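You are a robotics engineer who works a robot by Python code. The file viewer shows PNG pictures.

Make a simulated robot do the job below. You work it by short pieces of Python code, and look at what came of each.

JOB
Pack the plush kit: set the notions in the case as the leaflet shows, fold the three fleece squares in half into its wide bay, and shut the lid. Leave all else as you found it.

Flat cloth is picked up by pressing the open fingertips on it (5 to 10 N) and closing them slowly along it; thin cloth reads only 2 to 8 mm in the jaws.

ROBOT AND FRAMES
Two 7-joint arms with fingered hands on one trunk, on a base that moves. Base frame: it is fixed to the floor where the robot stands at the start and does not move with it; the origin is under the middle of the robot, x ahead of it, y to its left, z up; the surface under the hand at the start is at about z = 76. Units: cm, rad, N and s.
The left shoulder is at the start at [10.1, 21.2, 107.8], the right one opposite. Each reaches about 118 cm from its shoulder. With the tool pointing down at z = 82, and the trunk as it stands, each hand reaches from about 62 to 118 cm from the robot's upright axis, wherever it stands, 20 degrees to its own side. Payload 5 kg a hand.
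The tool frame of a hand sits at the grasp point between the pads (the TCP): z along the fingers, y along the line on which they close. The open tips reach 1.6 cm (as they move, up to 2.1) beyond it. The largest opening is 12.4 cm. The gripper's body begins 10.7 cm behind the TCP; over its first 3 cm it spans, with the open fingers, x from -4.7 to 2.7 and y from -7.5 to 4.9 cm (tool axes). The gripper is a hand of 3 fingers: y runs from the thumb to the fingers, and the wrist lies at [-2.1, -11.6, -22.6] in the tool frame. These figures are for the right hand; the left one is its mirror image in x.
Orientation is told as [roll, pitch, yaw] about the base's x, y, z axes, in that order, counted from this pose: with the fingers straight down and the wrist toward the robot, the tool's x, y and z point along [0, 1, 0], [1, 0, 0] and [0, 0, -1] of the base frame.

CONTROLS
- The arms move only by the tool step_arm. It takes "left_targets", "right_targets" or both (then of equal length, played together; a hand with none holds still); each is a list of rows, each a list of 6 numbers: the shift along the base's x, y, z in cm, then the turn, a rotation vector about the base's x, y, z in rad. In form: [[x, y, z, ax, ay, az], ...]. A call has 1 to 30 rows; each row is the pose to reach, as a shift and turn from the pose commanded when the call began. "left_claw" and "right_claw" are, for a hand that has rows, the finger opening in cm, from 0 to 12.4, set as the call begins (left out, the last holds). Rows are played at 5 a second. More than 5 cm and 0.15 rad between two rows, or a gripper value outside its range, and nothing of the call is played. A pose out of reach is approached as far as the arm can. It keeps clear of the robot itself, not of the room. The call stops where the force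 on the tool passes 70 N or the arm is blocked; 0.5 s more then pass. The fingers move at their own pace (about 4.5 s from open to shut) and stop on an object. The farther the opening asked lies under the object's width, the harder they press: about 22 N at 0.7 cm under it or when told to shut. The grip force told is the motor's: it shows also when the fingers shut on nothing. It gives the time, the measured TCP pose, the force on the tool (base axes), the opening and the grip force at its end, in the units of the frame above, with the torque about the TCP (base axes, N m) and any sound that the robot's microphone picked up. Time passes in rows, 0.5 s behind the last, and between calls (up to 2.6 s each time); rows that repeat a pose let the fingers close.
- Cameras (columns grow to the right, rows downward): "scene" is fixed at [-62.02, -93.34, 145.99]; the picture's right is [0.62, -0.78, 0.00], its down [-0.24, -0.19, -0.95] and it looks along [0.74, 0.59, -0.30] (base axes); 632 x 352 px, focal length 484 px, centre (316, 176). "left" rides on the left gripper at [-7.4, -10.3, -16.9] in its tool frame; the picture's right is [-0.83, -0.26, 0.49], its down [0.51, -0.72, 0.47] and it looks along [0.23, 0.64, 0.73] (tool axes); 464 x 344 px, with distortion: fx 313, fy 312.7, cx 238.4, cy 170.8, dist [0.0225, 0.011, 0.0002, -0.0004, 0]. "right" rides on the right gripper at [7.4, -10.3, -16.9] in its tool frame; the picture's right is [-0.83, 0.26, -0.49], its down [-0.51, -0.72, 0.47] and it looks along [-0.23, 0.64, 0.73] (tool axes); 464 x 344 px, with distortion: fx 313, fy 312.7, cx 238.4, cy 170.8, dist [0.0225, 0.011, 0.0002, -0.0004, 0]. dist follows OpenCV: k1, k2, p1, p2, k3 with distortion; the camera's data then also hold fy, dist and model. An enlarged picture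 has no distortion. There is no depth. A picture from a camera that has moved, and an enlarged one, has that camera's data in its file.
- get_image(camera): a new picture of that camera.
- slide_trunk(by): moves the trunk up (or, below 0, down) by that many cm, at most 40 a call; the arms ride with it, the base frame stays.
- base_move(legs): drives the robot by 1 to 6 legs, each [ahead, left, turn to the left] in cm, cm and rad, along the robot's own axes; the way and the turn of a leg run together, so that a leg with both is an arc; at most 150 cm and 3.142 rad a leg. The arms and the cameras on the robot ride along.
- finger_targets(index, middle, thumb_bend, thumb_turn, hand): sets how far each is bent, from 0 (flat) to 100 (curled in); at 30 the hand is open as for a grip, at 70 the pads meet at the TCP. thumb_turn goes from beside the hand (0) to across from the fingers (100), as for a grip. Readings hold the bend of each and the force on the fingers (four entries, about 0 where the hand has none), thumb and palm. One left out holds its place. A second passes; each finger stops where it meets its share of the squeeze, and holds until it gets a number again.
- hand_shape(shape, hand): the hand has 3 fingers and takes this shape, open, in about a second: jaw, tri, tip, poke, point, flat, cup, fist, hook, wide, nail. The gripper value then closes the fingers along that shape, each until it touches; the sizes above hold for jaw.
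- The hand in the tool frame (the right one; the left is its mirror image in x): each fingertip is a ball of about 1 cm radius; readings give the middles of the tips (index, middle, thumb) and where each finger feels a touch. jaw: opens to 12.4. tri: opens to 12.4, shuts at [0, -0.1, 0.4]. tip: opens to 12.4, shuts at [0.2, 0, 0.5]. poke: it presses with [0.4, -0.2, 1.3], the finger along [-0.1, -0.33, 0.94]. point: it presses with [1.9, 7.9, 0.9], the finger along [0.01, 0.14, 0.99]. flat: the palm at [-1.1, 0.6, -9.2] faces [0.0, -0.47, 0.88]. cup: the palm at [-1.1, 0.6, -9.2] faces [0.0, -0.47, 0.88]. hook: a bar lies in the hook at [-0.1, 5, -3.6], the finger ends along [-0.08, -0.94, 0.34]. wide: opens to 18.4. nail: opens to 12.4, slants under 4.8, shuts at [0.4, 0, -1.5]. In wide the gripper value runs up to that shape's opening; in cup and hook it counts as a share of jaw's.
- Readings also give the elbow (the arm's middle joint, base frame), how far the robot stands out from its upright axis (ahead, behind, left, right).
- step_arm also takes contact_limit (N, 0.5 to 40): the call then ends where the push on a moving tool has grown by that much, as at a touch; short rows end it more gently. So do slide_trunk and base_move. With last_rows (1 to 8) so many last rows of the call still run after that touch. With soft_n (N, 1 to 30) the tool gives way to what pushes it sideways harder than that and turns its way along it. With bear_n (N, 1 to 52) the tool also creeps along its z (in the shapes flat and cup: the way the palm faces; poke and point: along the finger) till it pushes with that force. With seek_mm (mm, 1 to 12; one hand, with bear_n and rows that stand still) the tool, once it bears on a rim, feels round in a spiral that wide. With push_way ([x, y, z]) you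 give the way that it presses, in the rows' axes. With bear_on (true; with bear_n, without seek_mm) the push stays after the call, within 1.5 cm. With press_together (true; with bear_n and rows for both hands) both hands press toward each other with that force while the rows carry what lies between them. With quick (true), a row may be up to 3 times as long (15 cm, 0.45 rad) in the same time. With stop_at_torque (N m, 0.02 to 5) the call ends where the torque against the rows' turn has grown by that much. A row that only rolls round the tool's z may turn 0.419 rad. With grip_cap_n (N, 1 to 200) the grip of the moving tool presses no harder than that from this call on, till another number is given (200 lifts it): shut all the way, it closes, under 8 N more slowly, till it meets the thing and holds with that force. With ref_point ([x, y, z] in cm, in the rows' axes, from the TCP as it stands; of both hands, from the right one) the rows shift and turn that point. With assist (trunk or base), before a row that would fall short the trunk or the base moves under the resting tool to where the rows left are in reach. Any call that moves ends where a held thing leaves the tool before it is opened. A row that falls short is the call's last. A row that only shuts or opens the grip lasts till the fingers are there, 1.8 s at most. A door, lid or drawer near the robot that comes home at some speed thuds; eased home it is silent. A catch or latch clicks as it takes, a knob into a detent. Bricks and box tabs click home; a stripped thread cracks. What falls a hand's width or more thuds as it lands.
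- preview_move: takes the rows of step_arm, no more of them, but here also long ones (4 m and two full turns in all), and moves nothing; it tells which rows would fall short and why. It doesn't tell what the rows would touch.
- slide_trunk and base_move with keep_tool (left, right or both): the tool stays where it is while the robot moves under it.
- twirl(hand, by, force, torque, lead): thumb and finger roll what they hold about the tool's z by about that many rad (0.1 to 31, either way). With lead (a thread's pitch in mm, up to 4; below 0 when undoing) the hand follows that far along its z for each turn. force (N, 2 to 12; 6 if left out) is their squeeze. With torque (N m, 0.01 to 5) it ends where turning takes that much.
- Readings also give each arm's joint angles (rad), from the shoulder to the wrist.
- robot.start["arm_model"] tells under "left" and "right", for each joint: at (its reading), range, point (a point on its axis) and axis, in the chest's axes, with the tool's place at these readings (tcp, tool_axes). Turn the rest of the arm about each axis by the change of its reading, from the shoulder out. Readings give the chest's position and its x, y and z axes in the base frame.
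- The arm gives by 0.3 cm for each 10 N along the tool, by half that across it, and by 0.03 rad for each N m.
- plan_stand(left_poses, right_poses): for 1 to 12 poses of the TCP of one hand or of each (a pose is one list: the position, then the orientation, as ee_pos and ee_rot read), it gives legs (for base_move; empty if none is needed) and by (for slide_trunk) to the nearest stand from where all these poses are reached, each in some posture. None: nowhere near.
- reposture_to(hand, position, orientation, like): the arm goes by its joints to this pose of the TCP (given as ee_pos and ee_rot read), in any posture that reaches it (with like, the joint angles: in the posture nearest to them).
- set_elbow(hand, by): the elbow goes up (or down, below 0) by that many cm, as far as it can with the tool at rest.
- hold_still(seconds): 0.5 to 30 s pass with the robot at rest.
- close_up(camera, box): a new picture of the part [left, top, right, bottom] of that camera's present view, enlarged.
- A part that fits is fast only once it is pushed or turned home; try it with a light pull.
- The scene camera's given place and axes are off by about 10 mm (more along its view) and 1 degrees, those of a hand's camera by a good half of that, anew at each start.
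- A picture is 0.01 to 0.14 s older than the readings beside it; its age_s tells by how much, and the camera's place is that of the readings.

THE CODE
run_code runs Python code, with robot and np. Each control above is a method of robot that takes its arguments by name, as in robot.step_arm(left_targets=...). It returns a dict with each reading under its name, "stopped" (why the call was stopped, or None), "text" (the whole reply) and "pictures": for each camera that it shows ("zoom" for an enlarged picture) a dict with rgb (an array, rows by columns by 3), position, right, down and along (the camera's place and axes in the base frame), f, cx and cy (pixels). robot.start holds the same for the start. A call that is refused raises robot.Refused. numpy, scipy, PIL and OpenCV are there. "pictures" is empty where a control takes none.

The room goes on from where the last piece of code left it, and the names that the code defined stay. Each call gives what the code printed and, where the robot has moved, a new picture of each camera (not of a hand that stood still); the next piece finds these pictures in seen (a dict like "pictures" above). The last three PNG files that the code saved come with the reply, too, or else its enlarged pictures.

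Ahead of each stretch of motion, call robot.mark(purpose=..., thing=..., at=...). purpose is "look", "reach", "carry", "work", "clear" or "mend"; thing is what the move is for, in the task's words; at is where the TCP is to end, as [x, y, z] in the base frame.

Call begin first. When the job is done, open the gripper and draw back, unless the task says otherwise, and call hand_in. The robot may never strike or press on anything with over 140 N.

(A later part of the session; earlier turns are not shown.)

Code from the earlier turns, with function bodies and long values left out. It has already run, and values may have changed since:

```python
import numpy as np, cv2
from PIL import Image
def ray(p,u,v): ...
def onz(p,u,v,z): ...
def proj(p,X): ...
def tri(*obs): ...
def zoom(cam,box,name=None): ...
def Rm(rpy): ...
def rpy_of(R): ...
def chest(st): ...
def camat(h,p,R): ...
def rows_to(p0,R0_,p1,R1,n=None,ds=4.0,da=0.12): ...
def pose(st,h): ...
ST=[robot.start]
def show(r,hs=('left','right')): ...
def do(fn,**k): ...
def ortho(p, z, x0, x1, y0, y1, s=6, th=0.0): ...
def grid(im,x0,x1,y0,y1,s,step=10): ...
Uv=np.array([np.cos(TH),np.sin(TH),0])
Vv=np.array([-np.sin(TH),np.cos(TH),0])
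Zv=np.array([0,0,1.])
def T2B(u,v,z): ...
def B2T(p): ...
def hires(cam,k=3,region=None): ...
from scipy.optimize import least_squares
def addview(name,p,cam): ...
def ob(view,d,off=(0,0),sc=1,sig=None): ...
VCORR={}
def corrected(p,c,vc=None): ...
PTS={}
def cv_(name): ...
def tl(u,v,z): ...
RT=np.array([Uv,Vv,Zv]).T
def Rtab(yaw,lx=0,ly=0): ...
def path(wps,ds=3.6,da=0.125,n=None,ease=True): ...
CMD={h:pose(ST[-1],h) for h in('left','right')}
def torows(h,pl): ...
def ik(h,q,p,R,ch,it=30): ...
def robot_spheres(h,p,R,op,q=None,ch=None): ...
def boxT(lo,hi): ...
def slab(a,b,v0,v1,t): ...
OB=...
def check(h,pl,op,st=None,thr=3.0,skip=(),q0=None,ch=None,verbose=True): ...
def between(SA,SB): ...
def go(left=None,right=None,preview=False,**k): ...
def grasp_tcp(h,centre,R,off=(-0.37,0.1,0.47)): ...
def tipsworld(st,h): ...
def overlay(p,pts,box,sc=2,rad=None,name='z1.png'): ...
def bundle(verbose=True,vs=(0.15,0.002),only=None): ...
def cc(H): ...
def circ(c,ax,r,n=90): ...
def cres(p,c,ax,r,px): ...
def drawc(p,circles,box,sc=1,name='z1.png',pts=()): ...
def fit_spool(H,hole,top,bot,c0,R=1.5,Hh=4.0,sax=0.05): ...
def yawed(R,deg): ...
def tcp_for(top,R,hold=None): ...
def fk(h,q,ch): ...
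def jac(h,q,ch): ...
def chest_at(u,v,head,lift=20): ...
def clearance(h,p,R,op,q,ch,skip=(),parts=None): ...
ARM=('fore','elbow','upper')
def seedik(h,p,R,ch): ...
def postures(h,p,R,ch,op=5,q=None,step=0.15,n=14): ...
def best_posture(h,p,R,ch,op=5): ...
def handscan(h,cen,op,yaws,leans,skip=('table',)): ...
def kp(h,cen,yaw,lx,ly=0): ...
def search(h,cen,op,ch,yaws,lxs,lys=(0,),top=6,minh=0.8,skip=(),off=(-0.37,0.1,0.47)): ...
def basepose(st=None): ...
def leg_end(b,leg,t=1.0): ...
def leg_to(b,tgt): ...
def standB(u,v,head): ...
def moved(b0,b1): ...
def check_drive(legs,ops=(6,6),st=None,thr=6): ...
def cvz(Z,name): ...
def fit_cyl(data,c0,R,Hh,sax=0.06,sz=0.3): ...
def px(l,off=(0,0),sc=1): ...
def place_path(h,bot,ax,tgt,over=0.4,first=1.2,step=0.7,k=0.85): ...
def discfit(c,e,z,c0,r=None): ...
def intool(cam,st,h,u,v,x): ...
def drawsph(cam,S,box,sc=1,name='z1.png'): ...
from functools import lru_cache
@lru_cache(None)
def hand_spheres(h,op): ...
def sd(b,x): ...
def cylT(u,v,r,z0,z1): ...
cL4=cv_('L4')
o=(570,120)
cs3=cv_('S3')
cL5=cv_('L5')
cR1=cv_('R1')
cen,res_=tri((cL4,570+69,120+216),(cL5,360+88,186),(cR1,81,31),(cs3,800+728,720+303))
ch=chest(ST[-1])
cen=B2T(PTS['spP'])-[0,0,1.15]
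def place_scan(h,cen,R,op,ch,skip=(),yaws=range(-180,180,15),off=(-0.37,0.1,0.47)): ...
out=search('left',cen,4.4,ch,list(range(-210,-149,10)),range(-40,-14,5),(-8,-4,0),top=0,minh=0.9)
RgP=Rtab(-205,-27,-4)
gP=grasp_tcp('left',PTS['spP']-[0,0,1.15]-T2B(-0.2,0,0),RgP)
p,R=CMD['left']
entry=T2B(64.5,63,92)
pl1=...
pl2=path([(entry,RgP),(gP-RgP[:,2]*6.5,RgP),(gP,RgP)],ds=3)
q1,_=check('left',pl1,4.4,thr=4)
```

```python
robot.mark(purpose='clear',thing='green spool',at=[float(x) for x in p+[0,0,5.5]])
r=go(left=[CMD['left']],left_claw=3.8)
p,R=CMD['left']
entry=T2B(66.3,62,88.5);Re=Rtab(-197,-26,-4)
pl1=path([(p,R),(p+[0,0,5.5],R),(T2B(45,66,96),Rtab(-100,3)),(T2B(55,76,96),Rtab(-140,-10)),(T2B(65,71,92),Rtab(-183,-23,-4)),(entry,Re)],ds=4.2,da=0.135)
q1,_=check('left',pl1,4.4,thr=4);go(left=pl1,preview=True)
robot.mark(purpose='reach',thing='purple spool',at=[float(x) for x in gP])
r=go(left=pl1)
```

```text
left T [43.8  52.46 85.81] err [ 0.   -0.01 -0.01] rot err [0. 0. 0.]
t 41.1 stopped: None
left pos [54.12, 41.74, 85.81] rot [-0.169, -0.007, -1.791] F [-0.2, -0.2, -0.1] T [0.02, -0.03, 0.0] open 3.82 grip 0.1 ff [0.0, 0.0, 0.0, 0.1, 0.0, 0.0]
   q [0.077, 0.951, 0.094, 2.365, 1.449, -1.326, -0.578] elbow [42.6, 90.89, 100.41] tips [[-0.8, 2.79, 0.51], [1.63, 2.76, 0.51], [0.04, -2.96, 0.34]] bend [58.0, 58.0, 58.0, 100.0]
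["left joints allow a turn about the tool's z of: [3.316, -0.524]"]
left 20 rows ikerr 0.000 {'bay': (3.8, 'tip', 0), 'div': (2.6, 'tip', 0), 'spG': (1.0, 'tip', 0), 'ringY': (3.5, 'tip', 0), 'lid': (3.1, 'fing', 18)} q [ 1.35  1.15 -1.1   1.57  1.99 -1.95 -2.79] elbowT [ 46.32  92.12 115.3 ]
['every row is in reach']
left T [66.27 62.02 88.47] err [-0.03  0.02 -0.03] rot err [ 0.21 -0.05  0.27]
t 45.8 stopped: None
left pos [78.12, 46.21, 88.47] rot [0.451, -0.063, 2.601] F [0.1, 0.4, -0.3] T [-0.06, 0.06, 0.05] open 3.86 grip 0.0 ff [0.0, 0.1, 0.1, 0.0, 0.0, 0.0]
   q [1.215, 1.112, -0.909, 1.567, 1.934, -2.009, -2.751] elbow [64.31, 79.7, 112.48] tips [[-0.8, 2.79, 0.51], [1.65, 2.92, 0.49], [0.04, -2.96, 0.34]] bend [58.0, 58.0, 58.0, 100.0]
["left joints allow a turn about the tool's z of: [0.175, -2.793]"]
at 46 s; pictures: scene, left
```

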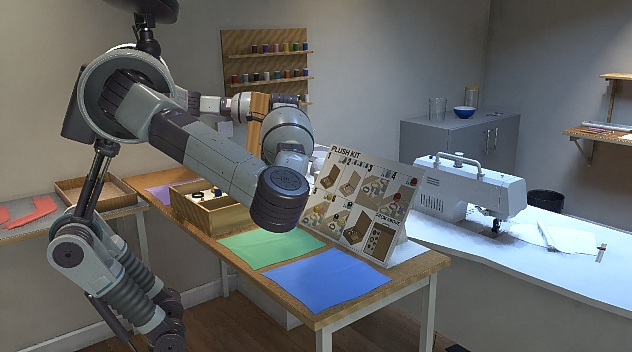

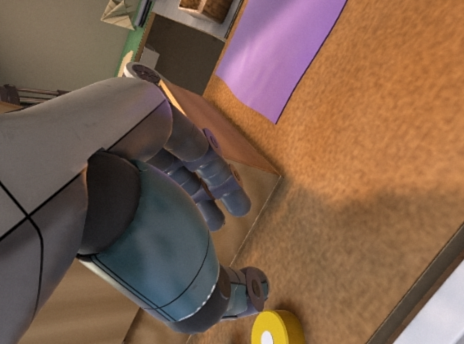

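```python
preP=gP-RgP[:,2]*5.5
pl2=path([CMD['left'],(preP+T2B(0.5,4,1),RgP),(preP,RgP)],ds=3)
q2,_=check('left',pl2+path([(preP,RgP),(gP,RgP)]),4.6,thr=4);go(left=pl2,preview=True)
r=go(left=pl2,left_claw=4.6)
HL7=hires('left',3,region=(160,110,420,344));Image.fromarray(HL7['rgb'][330:,480:1260]).save('z1.png')
print(clearance('left',*pose(r,'left'),4.6,r['left_joint angles'],chest(r),parts=ARM))
```

```text
left 8 rows ikerr 0.000 {'lid': (2.1, 'fore', 7), 'table': (1.5, 'tip', 7), 'wallB': (2.4, 'fing', 7), 'tape': (3.6, 'tip', 6), 'div': (4.0, 'fing', 7)} q [ 1.28  0.84 -1.07  1.53  1.85 -1.92 -2.69] elbowT [ 50.71  81.1  106.45]
['every row is in reach']
left T [64.79 47.54 86.04] err [-0.05 -0.02 -0.05] rot err [0.21 0.27 0.2 ]
t 47.3 stopped: None
left pos [73.54, 32.39, 86.04] rot [0.471, -0.068, 2.459] F [0.5, -0.1, 0.1] T [0.02, 0.08, 0.0] open 4.52 grip 0.1 ff [0.1, 0.0, 0.1, 0.1, 0.1, 0.0]
   q [1.382, 0.902, -1.138, 1.557, 1.941, -1.941, -2.688] elbow [68.39, 69.69, 110.49] tips [[-0.8, 3.18, 0.5], [1.57, 3.31, 0.49], [0.04, -3.33, 0.19]] bend [56.0, 55.0, 56.0, 100.0]
["left joints allow a turn about the tool's z of: [0.349, -2.618]"]
(3.0, 'lid', 'fore')
at 47 s; pictures: scene, left, z1.png
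```

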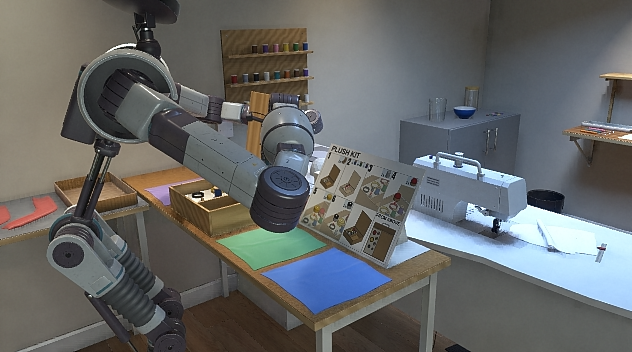

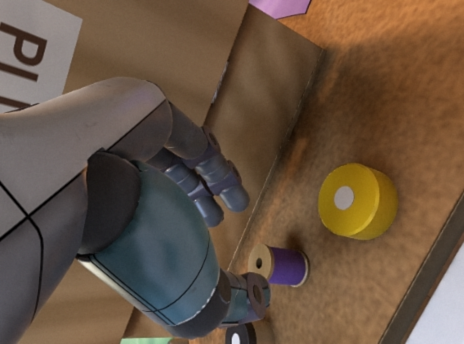

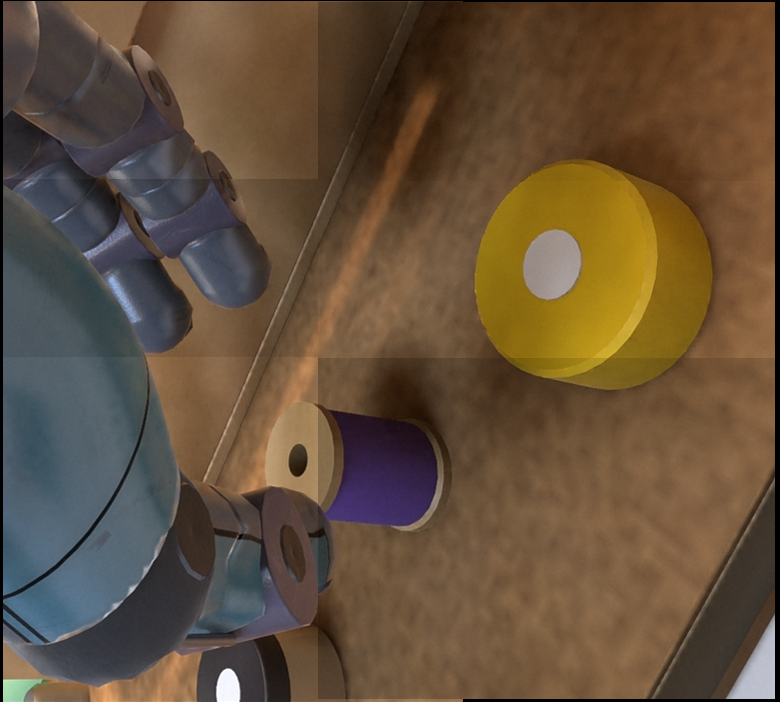

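```python
o=(480,330);c=cc(HL7)
top,ax=fit_cyl([(c,'c',px((298,460),o)),(c,'t',px([(266,455),(275,420),(300,402),(333,450)],o)),(c,'b',px([(425,419),(445,445),(451,470),(440,510),(412,530)],o))],PTS['spP'],1.5,4.0,sax=0.005,sz=0.5)
addview('L7',HL7,'left');ob('L7',dict(spP=(298,460),tape=(552,264.5),pot=(228,692)),off=o);bundle(False)
print(VCORR['L7'][:3]@RT,np.degrees(VCORR['L7'][3:])@RT,'told by map',B2T(onz(c,480+298,330+460,PTS['spP'][2]-VCORR['L7'][2])),[B2T(PTS[k]) for k in('spP','tape','pot')])
c7=cv_('L7')
tt,_=fit_cyl([(c7,'t',px([(475,290),(495,207),(560,161),(620,172),(657,255),(630,340),(555,378)],o)),(c7,'b',px([(680,200),(712,270),(690,345),(615,389)],o))],PTS['tape'],2.5,2.0,sax=0.002,sz=0.15)
```

```text
top [63.24 45.09 82.14] bottom [63.24 45.09 78.14] axis [-0. -0.  1.] res [-0.5 -0.2 -1.   1.1 -0.5 -0.9  1.  -0.3  0.6 -0.8  1.   0.1 -0.2 -0.4]
[-0.09 -0.02  0.  ] [ 0.    0.01 -0.02] told by map [63.1  45.   82.02] [array([62.96, 44.97, 82.02]), array([66.32, 52.53, 80.34]), array([62.84, 37.38, 80.84])]
top [66.36 52.55 80.24] bottom [66.36 52.55 78.24] axis [ 0. -0.  1.] res [-0.9  0.8 -0.2  0.9  0.1  1.5  0.2 -0.7 -0.9 -0.9 -0.  -0.7  0.2 -0.1]
at 47 s; pictures: none, as the robot has not moved
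```

```python
gP=grasp_tcp('left',T2B(63.18,45.05,82.08-1.35),RgP)
pl=path([CMD['left'],(gP,RgP)],ds=2)
check('left',pl,4.6)
r=go(left=pl,contact_limit=6)
if r['stopped'] is None:
    r=go(left=[CMD['left']]*2,left_claw=1.5,grip_cap_n=12)
HL8=hires('left',4,region=(190,180,310,300));Image.fromarray(HL8['rgb'][720:1200,760:1240]).save('z1.png')
```

```text
left 4 rows ikerr 0.000 {'lid': (2.3, 'fing', 2), 'table': (1.3, 'tip', 3), 'wallB': (2.5, 'fing', 3)} q [ 1.34  0.86 -1.17  1.53  1.89 -1.88 -2.71] elbowT [ 51.49  81.33 108.16]
left T [63.54 45.46 80.91] err [ 0.01 -0.02 -0.06] rot err [0.16 0.16 0.2 ]
t 50.1 stopped: None
left pos [71.87, 30.63, 80.91] rot [0.471, -0.066, 2.459] F [0.2, 0.0, 0.0] T [0.0, 0.04, 0.02] open 4.52 grip 0.0 ff [0.1, 0.1, 0.0, 0.0, 0.0, 0.1]
   q [1.325, 0.853, -1.152, 1.527, 1.881, -1.885, -2.709] elbow [67.8, 68.2, 107.9] tips [[-0.8, 3.18, 0.5], [1.57, 3.31, 0.49], [0.04, -3.33, 0.19]] bend [56.0, 55.0, 56.0, 100.0]
["left joints allow a turn about the tool's z of: [0.349, -2.618]"]
left T [63.49 45.52 81.  ] err [-0.04  0.04  0.03] rot err [0.16 0.16 0.2 ]
t 51.6 stopped: None
left pos [71.84, 30.7, 81.0] rot [0.471, -0.066, 2.459] F [0.3, -0.3, 0.4] T [0.05, 0.07, -0.01] open 2.2 grip 12.1 ff [5.4, 3.3, 0.0, 0.1, 9.2, 0.0]
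   q [1.325, 0.855, -1.15, 1.531, 1.883, -1.885, -2.707] elbow [67.81, 68.31, 107.91] tips [[-0.93, 2.1, 0.54], [1.61, 1.99, 0.44], [-0.03, -2.12, 0.35]] bend [63.0, 63.0, 63.0, 100.0]
["left joints allow a turn about the tool's z of: [0.349, -2.618]"]
at 52 s; pictures: scene, left, z1.png
```

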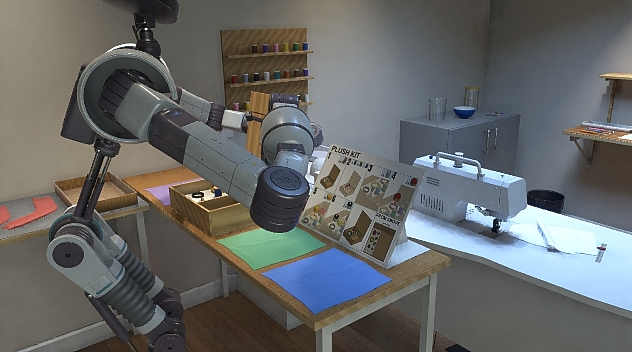

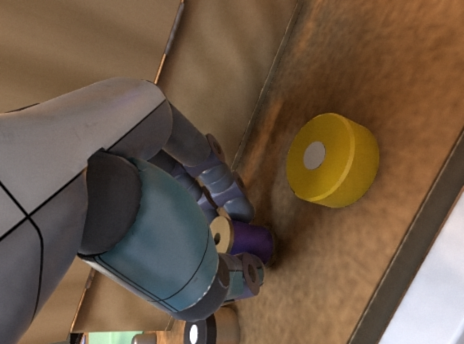

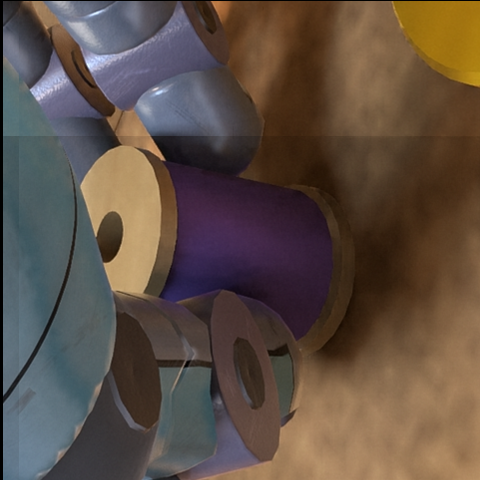

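```python
o=(760,720);c=cc(HL8)
top,ax=fit_cyl([(c,'c',px((109,237),o)),(c,'t',px([(83,182),(105,152),(125,145),(152,165),(162,215),(155,262)],o)),(c,'b',px([(325,190),(348,215),(355,260),(345,310),(315,348)],o))],T2B(63.18,45.05,82.08),1.5,4.0,sax=0.03,sz=0.15)
p,R=pose(ST[-1],'left');HOLD=dict(h='left',top=R.T@(top-p));print(HOLD)
p,R=CMD['left'];pegP=PTS['dP']+T2B(0.2,-0.05,0)
for dy in(85,90,95):
    Rp=yawed(RgP,dy);pre=tcp_for(pegP+[0,0,4+5.3],Rp);fin=tcp_for(pegP+[0,0,4],Rp)
    pll=path([(p,R),(p+T2B(1.3,2,5),R),(T2B(66.3,61,88.5),yawed(R,12)),(T2B(64.5,71,91),yawed(R,30)),(T2B(54,76,95),yawed(R,60)),(T2B(47.5,66,95.5),yawed(R,dy-5)),(pre+T2B(-1,3,2.5),Rp),(pre,Rp)],ds=4.2,da=0.135)
    print(dy);q,SB=check('left',pll,2.4,thr=3.5);check('left',[(fin,Rp)],3.6,q0=q);go(left=pll+[(fin,Rp)],preview=True)
print(between(SB,[robot_spheres('right',*CMD['right'],4,ST[-1]['right_joint angles'],chest(ST[-1]))]))
```

```text
top [63.12 45.18 82.17] bottom [63.05 45.07 78.17] axis [0.02 0.03 1.  ] res [ 1.  -0.4 -0.6  0.5  0.2  0.6  0.7 -0.1 -0.6  0.8 -0.1 -0.2 -0.3  0.6  0.8  0.8]
{'h': 'left', 'top': array([ 0.94,  0.25, -0.82])}
85
left 19 rows ikerr 0.000 {'lid': (2.2, 'tip', 18), 'tape': (3.5, 'tip', 0), 'iron': (3.1, 'cam', 5), 'wallB': (2.8, 'tip', 18)} q [ 0.73  1.68 -0.84  2.38  2.   -0.47 -1.66] elbowT [ 31.81 103.55 130.7 ]
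left 1 rows ikerr 0.000 {'lid': (1.5, 'tip', 0), 'wallB': (0.6, 'tip', 0), 'bay': (1.2, 'tip', 0), 'div': (0.8, 'tip', 0), 'spG': (1.0, 'fing', 0), 'ringR': (1.1, 'tip', 0)} q [ 0.68  1.6  -0.88  2.32  1.92 -0.44 -1.68] elbowT [ 32.83 103.22 126.85]
['every row is in reach']
90
left 19 rows ikerr 0.000 {'lid': (2.4, 'tip', 18), 'tape': (3.5, 'tip', 0), 'iron': (3.1, 'cam', 5), 'wallB': (2.9, 'tip', 18)} q [ 0.52  1.73 -0.67  2.41  1.93 -0.35 -1.53] elbowT [ 32.46 103.04 133.05]
left 1 rows ikerr 0.000 {'lid': (1.8, 'tip', 0), 'wallB': (0.9, 'tip', 0), 'bay': (1.2, 'tip', 0), 'div': (0.7, 'tip', 0), 'spG': (1.5, 'fing', 0), 'ringR': (1.0, 'tip', 0)} q [ 0.44  1.63 -0.68  2.35  1.8  -0.34 -1.51] elbowT [ 33.05 103.13 128.04]
['every row is in reach']
95
left 20 rows ikerr 0.000 {'lid': (2.6, 'tip', 19), 'tape': (3.5, 'tip', 0), 'iron': (3.1, 'cam', 5), 'wallB': (3.0, 'tip', 19)} q [ 0.15  1.88 -0.41  2.44  2.05 -0.11 -1.56] elbowT [ 36.03  99.94 139.57]
left 1 rows ikerr 0.000 {'lid': (2.2, 'tip', 0), 'wallB': (1.2, 'tip', 0), 'bay': (1.2, 'tip', 0), 'div': (0.5, 'tip', 0), 'spG': (1.9, 'fing', 0), 'ringR': (0.8, 'tip', 0)} q [-0.16  1.86 -0.22  2.38  1.95 -0.03 -1.55] elbowT [ 39.03  99.   136.27]
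['every row is in reach']
(16.4, 'fing', 'fing', 19)
at 52 s; pictures: scene
```

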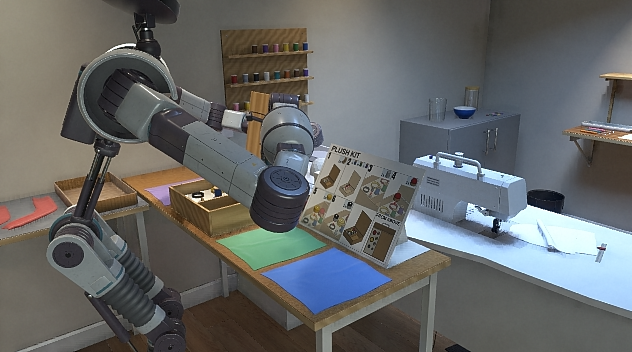

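```python
dy=89;Rp=yawed(RgP,dy);pre=tcp_for(pegP+[0,0,4+5.3],Rp);fin=tcp_for(pegP+[0,0,4],Rp)
pll=path([(p,R),(p+T2B(1.3,2,5),R),(T2B(66.3,61,89),yawed(R,12)),(T2B(64,71,93),yawed(R,30)),(T2B(54,75,96),yawed(R,60)),(T2B(48,65,95.5),yawed(R,dy-7)),(pre+T2B(-0.7,3,2.5),Rp),(pre,Rp)],ds=4.2,da=0.135)
q,SB=check('left',pll,2.4,thr=4);go(left=pll,preview=True)
robot.mark(purpose='carry',thing='purple spool',at=[float(x) for x in fin])
r=go(left=pll)
HL9=hires('left',4,region=(190,150,420,344));Image.fromarray(HL9['rgb'][600:,760:1680]).save('z1.png')
ZR=zoom('right',[160,45,250,140],'z2.png')
```

```text
left 19 rows ikerr 0.000 {'table': (3.5, 'tip', 0), 'lid': (2.4, 'tip', 18), 'wallB': (2.8, 'tip', 18), 'tape': (3.5, 'tip', 0), 'iron': (4.0, 'cam', 5)} q [ 0.69  1.7  -0.82  2.41  1.91 -0.4  -1.54] elbowT [ 31.73 103.52 131.51]
['every row is in reach']
left T [50.29 52.82 90.83] err [ 0.02  0.   -0.07] rot err [0.07 0.24 0.13]
t 55.8 stopped: None
left pos [60.53, 40.68, 90.83] rot [0.468, -0.063, -2.272] F [-0.1, 0.1, 0.1] T [0.0, -0.02, 0.03] open 2.2 grip 11.6 ff [5.4, 3.4, 0.0, 0.0, 9.2, 0.0]
   q [0.848, 1.681, -0.967, 2.405, 1.881, -0.426, -1.504] elbow [52.98, 94.59, 130.5] tips [[-0.93, 2.1, 0.54], [1.61, 1.99, 0.44], [-0.04, -1.92, 0.26]] bend [63.0, 63.0, 63.0, 100.0]
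["left joints allow a turn about the tool's z of: [2.094, -0.698]"]
at 56 s; pictures: scene, left, z1.png, z2.png
```

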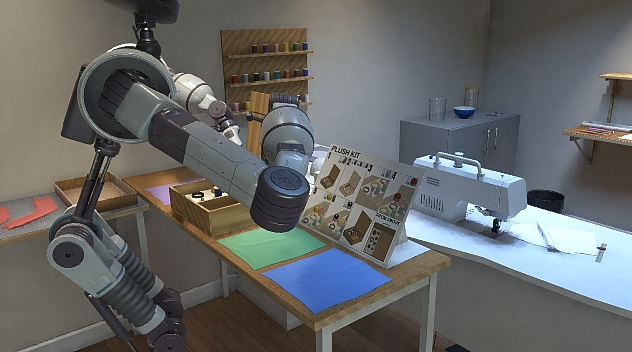

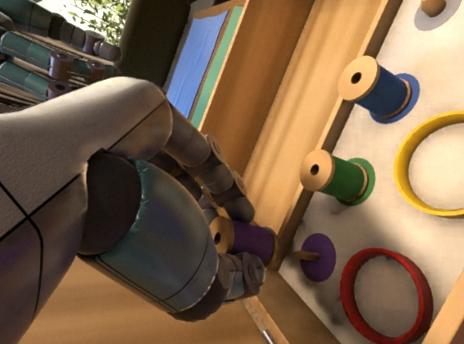

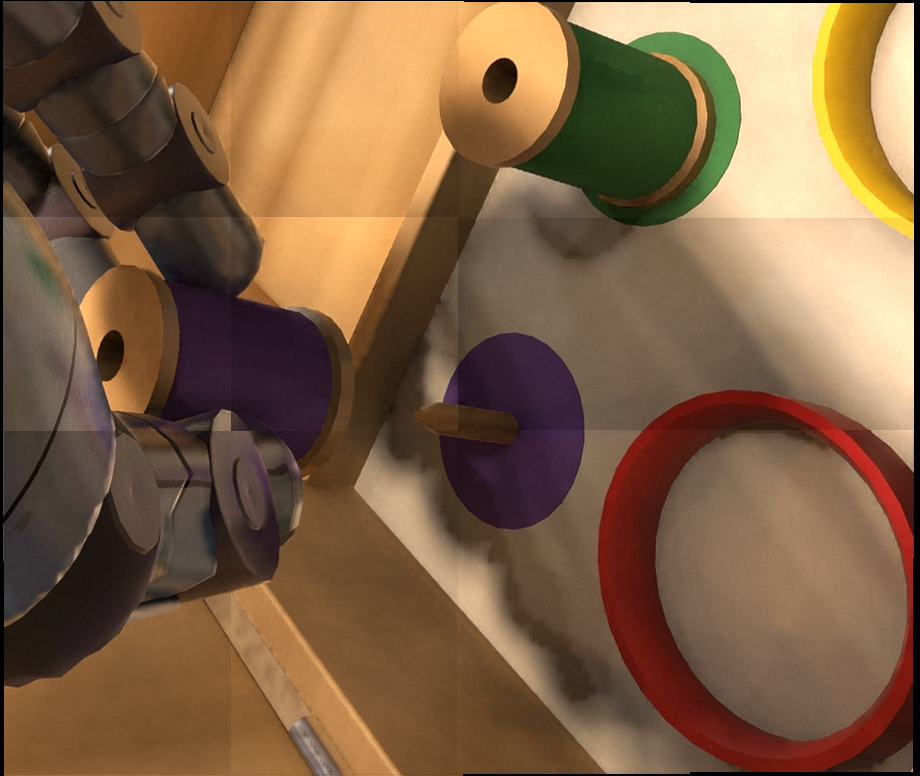

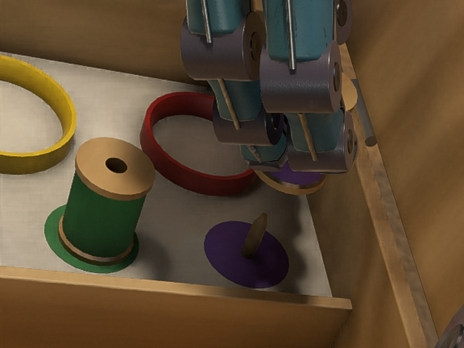

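```python
o=(760,600);c=cc(HL9)
dg,rr_=discfit(c,px([(513,333),(565,360),(584,425),(570,490),(515,529),(460,500),(441,440),(455,372)],o),82.77,PTS['dP']);print('disc told',B2T(dg),rr_)
addview('L9',HL9,'left');ob('L9',dict(dP=tuple(proj(c,dg)-o),tP=(421,416),topG=(500,80.5)),off=o);addview('ZR9',ZR,'right')
zr=cvz(ZR,'R6');uv=proj(cv_('R6'),onz(zr,116,165,86.75));ob('R6',dict(topG=tuple(uv)));PTS['topG']=PTS['dG']+[0,0,4]
bundle(False);print(VCORR['L9'][:3]@RT,np.degrees(VCORR['L9'][3:])@RT)
cL=cv_('L9');zr=cvz(ZR,'R6')
p,R=pose(ST[-1],'left');top=p+R@HOLD['top']+VCORR['L9'][:3];print('pred',B2T(top))
dat=[(cL,'c',px((110,355),o)),(cL,'t',px([(82,300),(103,272),(125,264),(152,282),(164,330),(156,385)],o)),(cL,'b',px([(322,310),(345,337),(353,380),(342,435),(315,468)],o))]
fit_cyl(dat,top,1.5,4.0)
dat+=[(zr,'b',px([(256,172),(272,189),(300,195),(324,183)])),(zr,'t',px([(357,97),(350,78)]))]
top,ax=fit_cyl(dat,top,1.5,4.0);print(B2T(PTS['tP']),B2T(PTS['dP']))
drawc(zr,[(top,ax,1.5),(top-4*ax,ax,1.5),(PTS['dP'],Zv,1.94)],(180,40,380,310),2,pts=[PTS['tP']]);
```

```text
disc told [50.7  52.59 82.77] 1.9111407415234771
[-0.22 -0.08 -0.02] [-0.01  0.03 -0.04]
pred [50.4  52.35 91.97]
top [50.17 52.39 92.03] bottom [50.36 52.27 88.03] axis [-0.05  0.03  1.  ] res [ 0.1  0.1 -0.3  0.5 -0.1 -0.2  0.3  0.1 -0.  -0.  -0.3  0.3 -0.   0.2 -0.6  0.7]
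top [50.17 52.4  92.04] bottom [50.39 52.27 88.05] axis [-0.05  0.03  1.  ] res [-0.2  0.3 -0.5  0.6  0.  -0.2  0.1  0.1  0.9  0.7  0.1  0.4 -0.4 -1.4  2.2 -0.4  0.4  0.3  2.3  0.2 -0.8  0.7]
[50.41 52.49 85.11] [50.43 52.5  82.78]
at 56 s; pictures: z1.png
```

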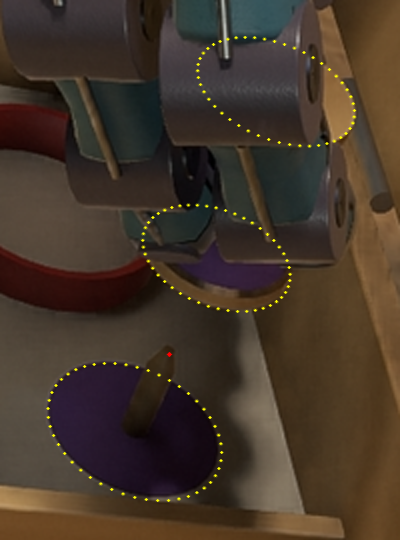

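```python
pl=place_path('left',top-4*ax,ax,T2B(50.44,52.5,82.78),k=0.85)
check('left',pl,2.4)
r=go(left=pl,contact_limit=4)
ZR2=zoom('right',[160,55,250,140],'z1.png')
```

```text
left 8 rows ikerr 0.000 {'lid': (1.7, 'tip', 4), 'wallB': (0.9, 'tip', 7), 'spG': (1.4, 'fing', 7), 'div': (0.9, 'tip', 7), 'bay': (0.8, 'tip', 7), 'ringR': (1.0, 'tip', 7)} q [ 0.8   1.59 -1.    2.33  1.8  -0.45 -1.49] elbowT [ 32.98 103.21 126.26]
left T [50.48 52.93 85.57] err [ 0.03 -0.03  0.32] rot err [ 0.04 -0.14  0.02]
t 58.9 stopped: stopped in row 8 (left hand): the force on the tool changed by as much as was asked; the commanded pose now lies on the row's line, as far along as the tool got
left pos [60.74, 40.75, 85.57] rot [0.421, -0.058, -2.271] F [-0.4, -0.1, 1.1] T [0.04, -0.06, 0.04] open 2.18 grip 12.2 ff [6.2, 4.2, 0.0, 0.0, 9.4, 0.0]
   q [0.798, 1.592, -0.986, 2.332, 1.798, -0.449, -1.478] elbow [54.4, 93.6, 126.49] tips [[-0.93, 2.1, 0.54], [1.61, 1.99, 0.44], [-0.04, -1.92, 0.26]] bend [63.0, 63.0, 63.0, 100.0]
["left joints allow a turn about the tool's z of: [2.618, -0.349]", "stopped in row 8 (left hand): the force on the tool changed by as much as was asked; the commanded pose now lies on the row's line, as far along as the tool got"]
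at 59 s; pictures: scene, left, z1.png
```

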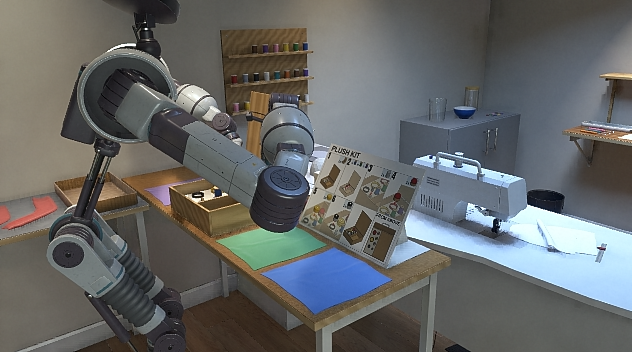

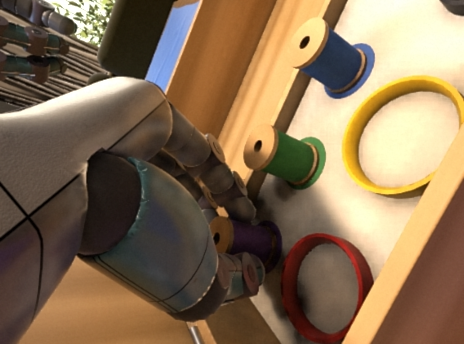

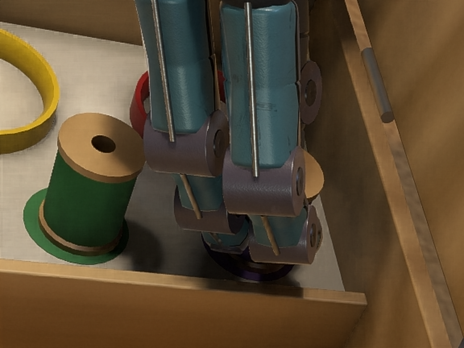

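```python
cS=cv_('S3')
print('thimble',B2T(PTS['thim']),'dia',np.linalg.norm(onz(cS,800+644,720+372,78.6)-onz(cS,800+669,720+372,78.6)))
for nm,(u,v) in dict(plateL=(570,425),strutLtop=(543,360),strutLrear=(521,485),strutLfront=(474,460),strutRrear=(349,787)).items(): print(nm,B2T(onz(cv_('R2'),u,v,78.5)))
print([B2T(PTS[k]) for k in('lfBL','lfTL','lfTR','lidTL','rimBR','sockTL','red','yel','blk','dT')])
OB.update(spP=cylT(50.43,52.5,1.5,82,86.8),spG=cylT(43.8,52.6,1.5,82,86.8),spB=cylT(37.15,52.75,1.5,82,86.8),tape=cylT(66.35,52.55,2.5,78,80.3),pot=cylT(62.85,37.4,1.85,78,80.9),cush=cylT(61.2,30.0,1.95,78,82.2),thim=cylT(51.7,26.4,0.9,78,80.3),
 leaf=slab((51.0,78.3),(66.0,104.4),-21.4,20.6,0.7),strutL=boxT((56,11.5,78),(67,13,96)),rail=boxT((71.5,38,70),(74.5,116,79.5)))
def joint(h,cen,op,yaws,lxs,lys,pcen,pop,skip,pskip=(),top=8,minh=0.6,pyaws=range(-180,180,15),ch=None,w=1.5):
    ch=ch or chest(ST[-1]);out=search(h,cen,op,ch,yaws,lxs,lys,top=0,minh=minh,skip=skip);res=[]
    for o_ in out[:40]:
        ps=place_scan(h,pcen,Rtab(*o_[1]),pop,ch,skip=pskip,yaws=pyaws)
        res.append((min(o_[0],(ps[0][0] if ps else -5)*w),o_,ps))
    res.sort(key=lambda r:-r[0])
    for s,o_,ps in res[:top]: print(o_[1],o_[2],o_[3],o_[4],o_[6],'| place',[(o_[1][0]+p_[1],)+p_[2:] for p_ in ps[:2]])
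print('thimble');joint('right',(51.7,26.4,79.55),3.2,range(-45,76,15),(-10,-5,0),(-5,0,5),(30.7,52.85,84.2),2.2,('thim',))
print('cushion');joint('right',(61.2,30.0,79.8),5.2,range(-20,181,10),(-30,-20,-15,-10,0),(-20,-10,0,10),(49.2,58.55,84.6),4.2,('cush','thim'),('ringR',),minh=0.3)
```

```text
thimble [51.78 26.37 80.31] dia 1.7887598835660725
plateL [70.12 20.18 78.5 ]
strutLtop [65.77 25.25 78.5 ]
strutLrear [68.95 11.96 78.5 ]
strutLfront [65.2 11.8 78.5]
strutRrear [ 68.45 -13.27  78.5 ]
[array([51.05, 20.61, 78.61]), array([ 65.78,  20.21, 104.58]), array([ 65.08, -21.45, 104.54]), array([ 60.72,  63.58, 119.56]), array([54.32, 30.34, 87.33]), array([72.5 , 38.49, 88.54]), array([49.26, 58.53, 83.65]), array([40.53, 58.66, 83.66]), array([31.89, 58.77, 83.74]), array([30.8 , 52.82, 82.77])]
thimble
(0, -5, 0) (1.6, 'wallB', 'tip') (9.0, 'table', 'elbow') 0.32 [11.56 -9.7  91.96] | place [(150, (1.1, 'div', 'tip'), (8.5, 'wallR', 'fore'), 0.43), (135, (0.6, 'ringK', 'tip'), (8.6, 'wallR', 'fore'), 0.49)]
(0, -5, -5) (1.6, 'wallB', 'tip') (8.4, 'table', 'fore') 0.3 [ 9.01 -8.98 90.56] | place [(150, (0.9, 'spB', 'thumb'), (8.0, 'lid', 'fore'), 0.47), (135, (0.6, 'div', 'tip'), (9.3, 'wallR', 'fore'), 0.51)]
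(0, -5, 5) (1.5, 'cush', 'fing') (9.0, 'table', 'elbow') 0.36 [13.59 -9.73 92.79] | place [(150, (0.9, 'wallF', 'fing'), (9.6, 'wallR', 'fore'), 0.42), (165, (0.6, 'wallF', 'fing'), (9.7, 'lid', 'fore'), 0.37)]
(0, -10, 0) (1.1, 'leaf', 'fing') (9.5, 'table', 'fore') 0.33 [ 10.07 -10.46  92.08] | place [(150, (0.9, 'spB', 'thumb'), (8.1, 'lid', 'fore'), 0.41), (-165, (0.5, 'spB', 'tip'), (8.5, 'lid', 'fore'), 0.19)]
(0, -10, -5) (1.4, 'leaf', 'fing') (8.7, 'table', 'fore') 0.3 [ 7.38 -9.38 90.45] | place [(135, (0.7, 'ringK', 'tip'), (8.2, 'lid', 'fore'), 0.51), (150, (0.7, 'spB', 'thumb'), (7.4, 'wallR', 'fore'), 0.39)]
(0, 0, 0) (1.0, 'wallR', 'thumb') (8.5, 'table', 'elbow') 0.32 [13.27 -9.1  92.13] | place [(150, (1.0, 'wallF', 'fing'), (8.6, 'wallR', 'fore'), 0.49), (135, (0.7, 'div', 'tip'), (9.1, 'wallR', 'fore'), 0.44)]
(0, 0, -5) (0.9, 'wallR', 'thumb') (9.0, 'table', 'elbow') 0.3 [11.77 -9.78 92.1 ] | place [(150, (1.0, 'div', 'tip'), (8.9, 'wallR', 'fore'), 0.51), (135, (0.6, 'div', 'tip'), (8.4, 'wallR', 'fore'), 0.47)]
(0, 0, 5) (0.9, 'lid', 'body') (8.8, 'table', 'elbow') 0.36 [15.31 -9.08 93.03] | place [(150, (0.7, 'wallF', 'fing'), (9.5, 'wallR', 'fore'), 0.47), (135, (0.6, 'ringK', 'tip'), (8.2, 'wallR', 'fore'), 0.42)]
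cushion
(20, -10, -20) (0.9, 'wallR', 'thumb') (9.1, 'table', 'fore') 0.51 [ 12.35 -10.5   92.94] | place []
(10, -10, 10) (0.8, 'lid', 'thumb') (8.0, 'leaf', 'fore') 0.28 [ 38.1   -7.22 131.8 ] | place []
(130, -30, 10) (0.8, 'pot', 'fing') (1.0, 'lid', 'fore') 0.12 [ 46.32  14.82 126.9 ] | place []
(130, -20, 10) (0.8, 'wallB', 'fing') (1.2, 'leaf', 'fore') 0.12 [ 45.76  11.49 130.84] | place []
(20, -10, -10) (0.7, 'lid', 'thumb') (7.9, 'strutL', 'fore') 0.55 [14.84 -8.09 92.02] | place []
(10, -15, 0) (0.6, 'lid', 'thumb') (7.3, 'strutL', 'fore') 0.29 [ 35.69 -10.71 129.11] | place []
(20, -10, 0) (0.6, 'lid', 'thumb') (7.4, 'strutL', 'fore') 0.25 [ 36.73  -9.22 131.04] | place []
(20, -10, 10) (0.6, 'leaf', 'wrist') (7.0, 'leaf', 'fore') 0.32 [ 37.47  -8.3  130.41] | place []
at 59 s; pictures: none, as the robot has not moved
```

```python
robot.mark(purpose='clear',thing='purple spool',at=[float(x) for x in CMD['left'][0]+[0,0,5.5]])
r=go(left=[CMD['left']],left_claw=3.7)
p,R=CMD['left'];Rl=Rtab(-110,6)
pll=path([(p,R),(p+T2B(-0.3,0,5.5),R),(T2B(48.5,65,95),Rtab(-112,-18)),(T2B(54,75,97),Rtab(-110,-6)),(T2B(63,74,97),Rtab(-110,3)),(T2B(66,68,97),Rl)],ds=4)
RgT=Rtab(0,-5);gT=grasp_tcp('right',T2B(51.7,26.45,79.55),RgT)
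plr=path([CMD['right'],(gT+T2B(-2.5,-0.7,12),Rtab(12,-6)),(gT-RgT[:,2]*6,RgT)],n=len(pll))
_,SB=check('left',pll,3.7,thr=4);_,SA=check('right',plr+[(gT,RgT)],3.4,thr=4);print(between(SA,SB));go(left=pll,right=plr,preview=True)
```

```text
left T [50.49 52.94 85.54] err [ 0.01  0.01 -0.03] rot err [0. 0. 0.]
t 60.2 stopped: None
left pos [60.75, 40.76, 85.54] rot [0.421, -0.058, -2.271] F [-0.1, 0.0, 0.1] T [0.02, -0.02, 0.01] open 3.74 grip 0.0 ff [0.0, 0.0, 0.0, 0.0, 0.0, 0.0]
   q [0.798, 1.592, -0.986, 2.332, 1.798, -0.449, -1.478] elbow [54.39, 93.58, 126.38] tips [[-0.93, 2.85, 0.48], [1.61, 2.97, 0.45], [-0.01, -2.87, 0.32]] bend [58.0, 58.0, 58.0, 100.0]
["left joints allow a turn about the tool's z of: [2.618, -0.349]"]
left 13 rows ikerr 0.000 {'lid': (1.6, 'tip', 0), 'wallB': (0.7, 'tip', 0), 'bay': (3.5, 'tip', 0), 'div': (2.6, 'tip', 0), 'spG': (2.3, 'tip', 0), 'ringR': (3.0, 'tip', 0), 'spP': (0.1, 'tip', 0)} q [ 0.95  1.43 -0.6   1.77  2.09 -1.44 -1.3 ] elbowT [ 36.71 100.87 121.53]
right 14 rows ikerr 0.000 {'lid': (1.6, 'fing', 9), 'wallR': (1.6, 'tip', 13), 'leaf': (1.9, 'fing', 13), 'wallB': (1.6, 'tip', 13), 'table': (0.3, 'tip', 13), 'cush': (1.9, 'fing', 13), 'thim': (0.8, 'tip', 13)} q [ 1.06  0.61 -1.2   2.19  0.34 -1.36  1.02] elbowT [ 13.93 -12.45  95.45]
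(16.1, 'fing', 'fing', 1)
['every row is in reach']
at 60 s; pictures: scene, left
```

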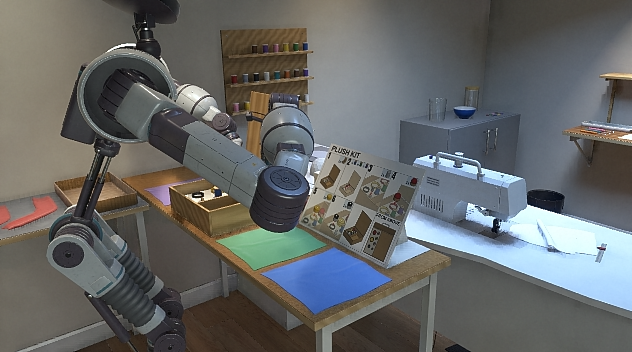

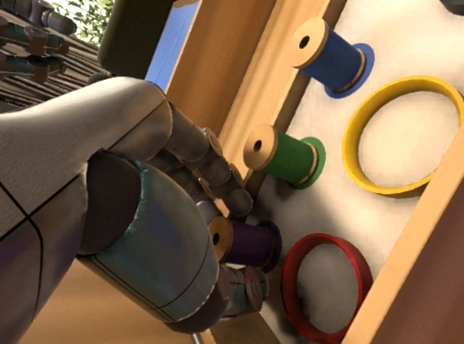

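```python
robot.mark(purpose='reach',thing='thimble',at=[float(x) for x in gT])
r=go(left=pll,right=plr,right_claw=3.4)
HR8=hires('right',3,region=(20,60,300,344));Image.fromarray(HR8['rgb'][180:,60:900]).save('z1.png')
HL10=hires('left',3,region=(190,20,464,260));Image.fromarray(HL10['rgb'][60:780,570:]).save('z2.png')
```

```text
left T [65.94 68.03 96.88] err [-0.06  0.03 -0.12] rot err [-0.12  0.18  0.52]
right T [51.7 26.2 86. ] err [ 0.1  -0.05 -0.03] rot err [-0.01 -0.17  0.24]
t 64.0 stopped: None
left pos [79.1, 52.15, 96.88] rot [-0.107, -0.003, -2.129] F [0.0, 0.0, -0.3] T [-0.02, 0.03, 0.0] open 3.78 grip 0.1 ff [0.0, 0.0, 0.1, 0.1, 0.0, 0.0]
   q [1.012, 1.445, -0.688, 1.773, 2.107, -1.421, -1.307] elbow [57.69, 90.71, 122.31] tips [[-0.81, 2.8, 0.5], [1.49, 2.82, 0.45], [-0.01, -2.87, 0.32]] bend [58.0, 58.0, 58.0, 100.0]
right pos [56.15, 14.39, 86.0] rot [0.087, -0.003, -0.214] F [-0.1, 0.0, 0.0] T [0.0, -0.02, 0.01] open 3.42 grip 0.0 ff [0.1, 0.1, 0.1, 0.1, 0.1, 0.0]
   q [1.11, 0.607, -1.136, 2.26, 0.426, -1.456, 1.004] elbow [12.4, -16.09, 96.9] tips [[0.83, 2.58, 0.5], [-1.64, 2.76, 0.4], [0.02, -2.79, 0.38]] bend [60.0, 59.0, 59.0, 100.0]
["left joints allow a turn about the tool's z of: [2.094, -2.793]", "right joints allow a turn about the tool's z of: [0.698, -4.189]"]
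at 64 s; pictures: scene, right, left, z1.png, z2.png
```

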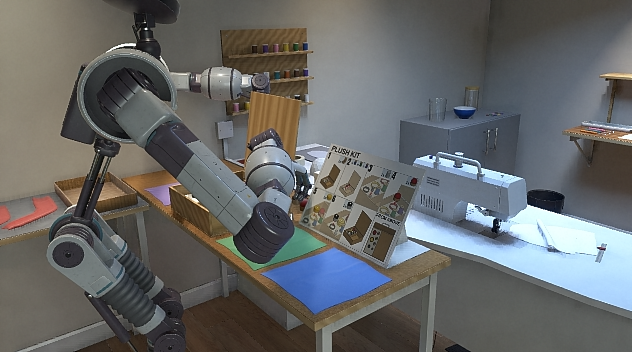

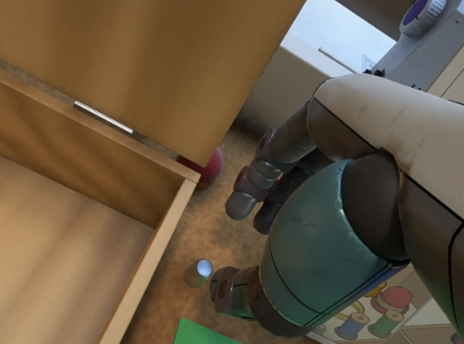

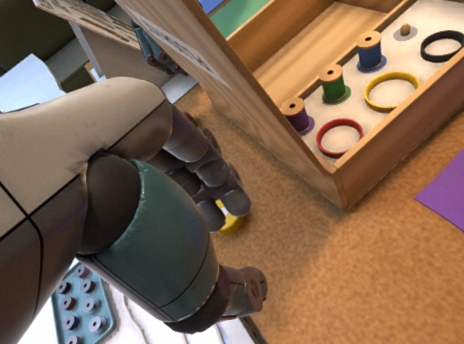

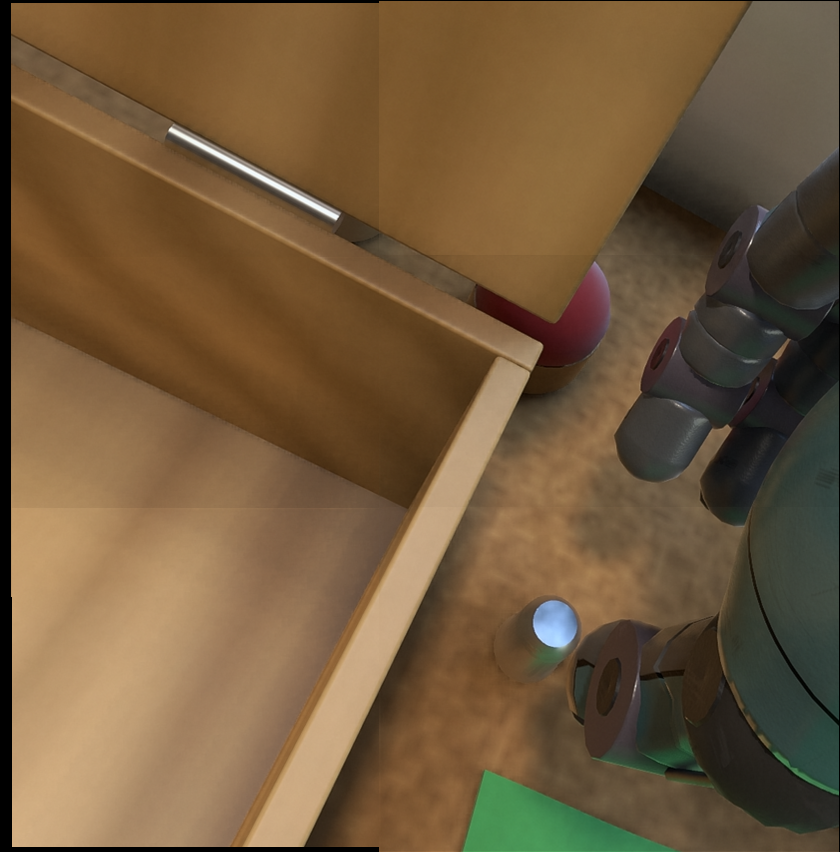

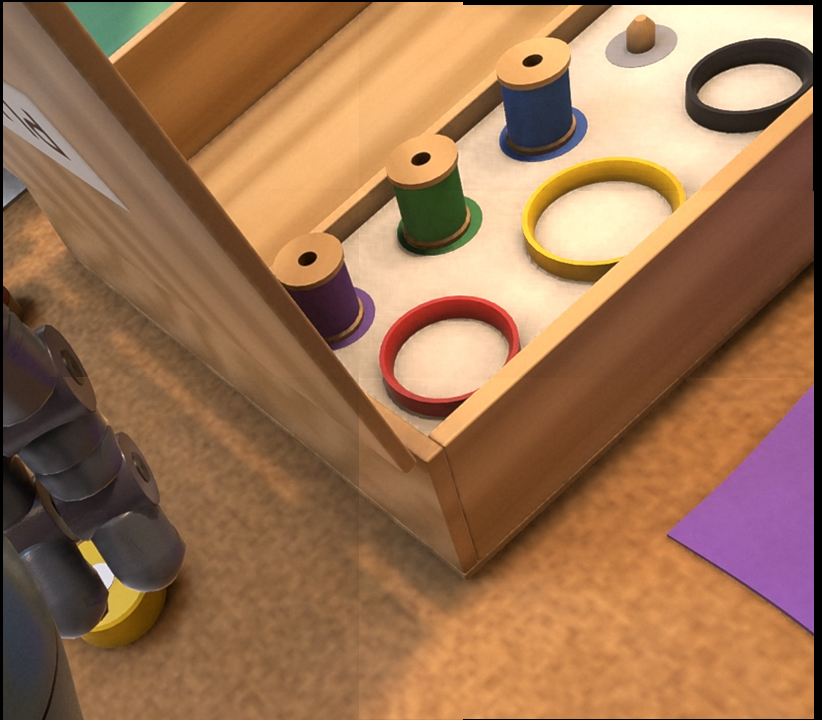

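```python
addview('R8',HR8,'right');addview('L10',HL10,'left')
ob('R8',dict(thim=(555,623),rimBR=(543,345),gBL=(484,770)),off=(60,180))
ob('L10',dict(topB=(533,61),topG=(421,159),tT=(642,18),dT=(641.5,45),red=(450,348),pBR=(667,536),rimBL=(422,463)),off=(570,60))
bundle(only=['thim','rimBR','gBL','tT','dT','red','rimBL'])
c8=cv_('R8');o=(60,180)
print('thimble told',B2T(onz(cc(HR8),555+60,623+180,PTS['thim'][2]-VCORR['R8'][2])))
print('thimble base r',np.array(cres(c8,np.r_[PTS['thim'][:2],78.1],Zv,0,px([(495,648),(505,675),(527,683),(548,677)],o))),'shoulder',np.array(cres(c8,PTS['thim']-[0,0,0.25],Zv,0,px([(581,622),(556,595)],o))))
def onV(c,u,v,V): o_,d=ray(c,u,v);return B2T(o_+d*(V-o_@Vv)/(d@Vv))
def onU(c,u,v,U): o_,d=ray(c,u,v);return B2T(o_+d*(U-o_@Uv)/(d@Uv))
print('lid edge',[onV(c8,u+60,v+180,30.35) for u,v in((556,322),(650,168),(751,2))])
print('floor corner',onV(c8,407+60,507+180,31.15),'inner rim',B2T(onz(c8,497+60,357+180,87.33)))
# cushion: sphere + cylinder
def sres(c,X,r,pxs): return [np.linalg.norm(np.cross(X-ray(c,u,v)[0],ray(c,u,v)[1]))-r for u,v in pxs]
cL5=cv_('L5');cL4=cv_('L4')
def f(x):
    X=x[:3];b=np.r_[x[:2],78.1];m=np.r_[x[:2],x[5]]
    return np.r_[sres(c8,X,x[3],px([(597,263),(610,300)],o)),sres(cL5,X,x[3],px([(40,185),(55,155),(90,142),(120,152)],(360,0))),sres(cL4,X,x[3],px([(35,215),(48,193),(72,187),(95,197)],(570,120))),sres(cs3,X,x[3],px([(706,290),(725,279)],(800,720))),
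      cres(cL5,b,Zv,x[4],px([(157,205),(150,228),(125,247)],(360,0))),cres(cL4,b,Zv,x[4],px([(111,232),(100,255),(75,266)],(570,120))),cres(c8,b,Zv,x[4],px([(530,393),(565,386)],o)),
      cres(c8,m,Zv,x[4],px([(540,367),(580,358),(603,335)],o)),cres(cL5,m,Zv,x[4],px([(138,185),(120,212),(75,231)],(360,0)))]
s=least_squares(f,np.r_[T2B(61.2,30,80.3),2,2,80.2]);print(B2T(s.x[:3]),s.x[3:],np.round(s.fun,2));CUSH=s.x
cR6=cv_('R6');print('red ring',np.array(cres(cR6,PTS['red'],Zv,0,px([(644,245),(776,265),(700,205),(652,245),(768,262)],(80,80)))))
cL9=cv_('L9');print('red ring outer/inner',np.array(cres(cL9,PTS['red'],Zv,0,px([(598,560),(735,390),(650,420),(611,560),(735,405),(660,432),(905,600)],(760,600)))))
```

```text
left [-0.25 -0.28 -0.1 ] [ 0.12 -0.19  0.25]
right [ 0.2  -0.32  0.47] [0.13 0.39 0.52]
scene [-0.18  0.59  0.17] [-0.11 -0.36  1.09]
L0 [0.02 0.09 0.02] [ 0.02 -0.01  0.01]
L1 [ 0.05  0.03 -0.11] [ 0.09  0.   -0.03]
L10 [-0.2   0.03  0.09] [-0.04  0.08 -0.  ]
L2 [-0.06  0.04 -0.04] [-0.01  0.01  0.01]
L3 [0.04 0.04 0.03] [ 0.1   0.01 -0.01]
L4 [-0.07  0.05  0.06] [-0.01  0.05 -0.03]
L5 [-0.07 -0.04  0.  ] [ 0.03  0.04 -0.05]
L6 [-0.11  0.12 -0.06] [ 0.04  0.03 -0.  ]
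L7 [-0.06 -0.01 -0.01] [ 0.    0.01 -0.01]
L9 [-0.2  -0.06 -0.05] [-0.    0.03 -0.03]
R1 [0.06 0.16 0.01] [ 0.12 -0.01 -0.04]
R2 [ 0.02 -0.12 -0.02] [-0.05 -0.01 -0.02]
R3 [ 0.11 -0.02  0.07] [-0.   -0.04  0.  ]
R5 [ 0.26 -0.06 -0.01] [-0.02 -0.06 -0.02]
R6 [ 0.11 -0.1  -0.  ] [-0.03 -0.04 -0.05]
R8 [ 0.1  -0.18  0.05] [-0.06 -0.03  0.01]
big ('L1', 1) [-1.78 -0.99]
dT T [30.82 52.86 82.71]
gBL T [48.39 26.4  78.23]
red T [49.26 58.57 83.62]
rimBL T [55.09 64.   87.77]
rimBR T [54.33 30.34 87.3 ]
tT T [30.82 52.89 84.13]
thim T [51.79 26.41 80.26]
thimble told [51.67 26.62 80.22]
thimble base r [0.96 1.04 1.   0.99] shoulder [0.83 0.84]
lid edge [array([54.43, 30.35, 88.08]), array([55.14, 30.35, 92.38]), array([55.75, 30.35, 95.83])]
floor corner [53.28 31.15 79.6 ] inner rim [53.49 31.1  87.33]
[61.33 30.07 79.91] [ 2.2   2.07 79.66] [ 0.   -0.11  0.06 -0.01 -0.04 -0.04  0.08  0.06 -0.05 -0.02  0.12 -0.05  0.05  0.02 -0.18 -0.06  0.06  0.04  0.08  0.04  0.04 -0.12  0.05 -0.02  0.05 -0.05]
red ring [2.79 2.83 2.82 2.45 2.49]
red ring outer/inner [2.88 2.71 2.83 2.61 2.47 2.55 2.36]
at 64 s; pictures: none, as the robot has not moved
```

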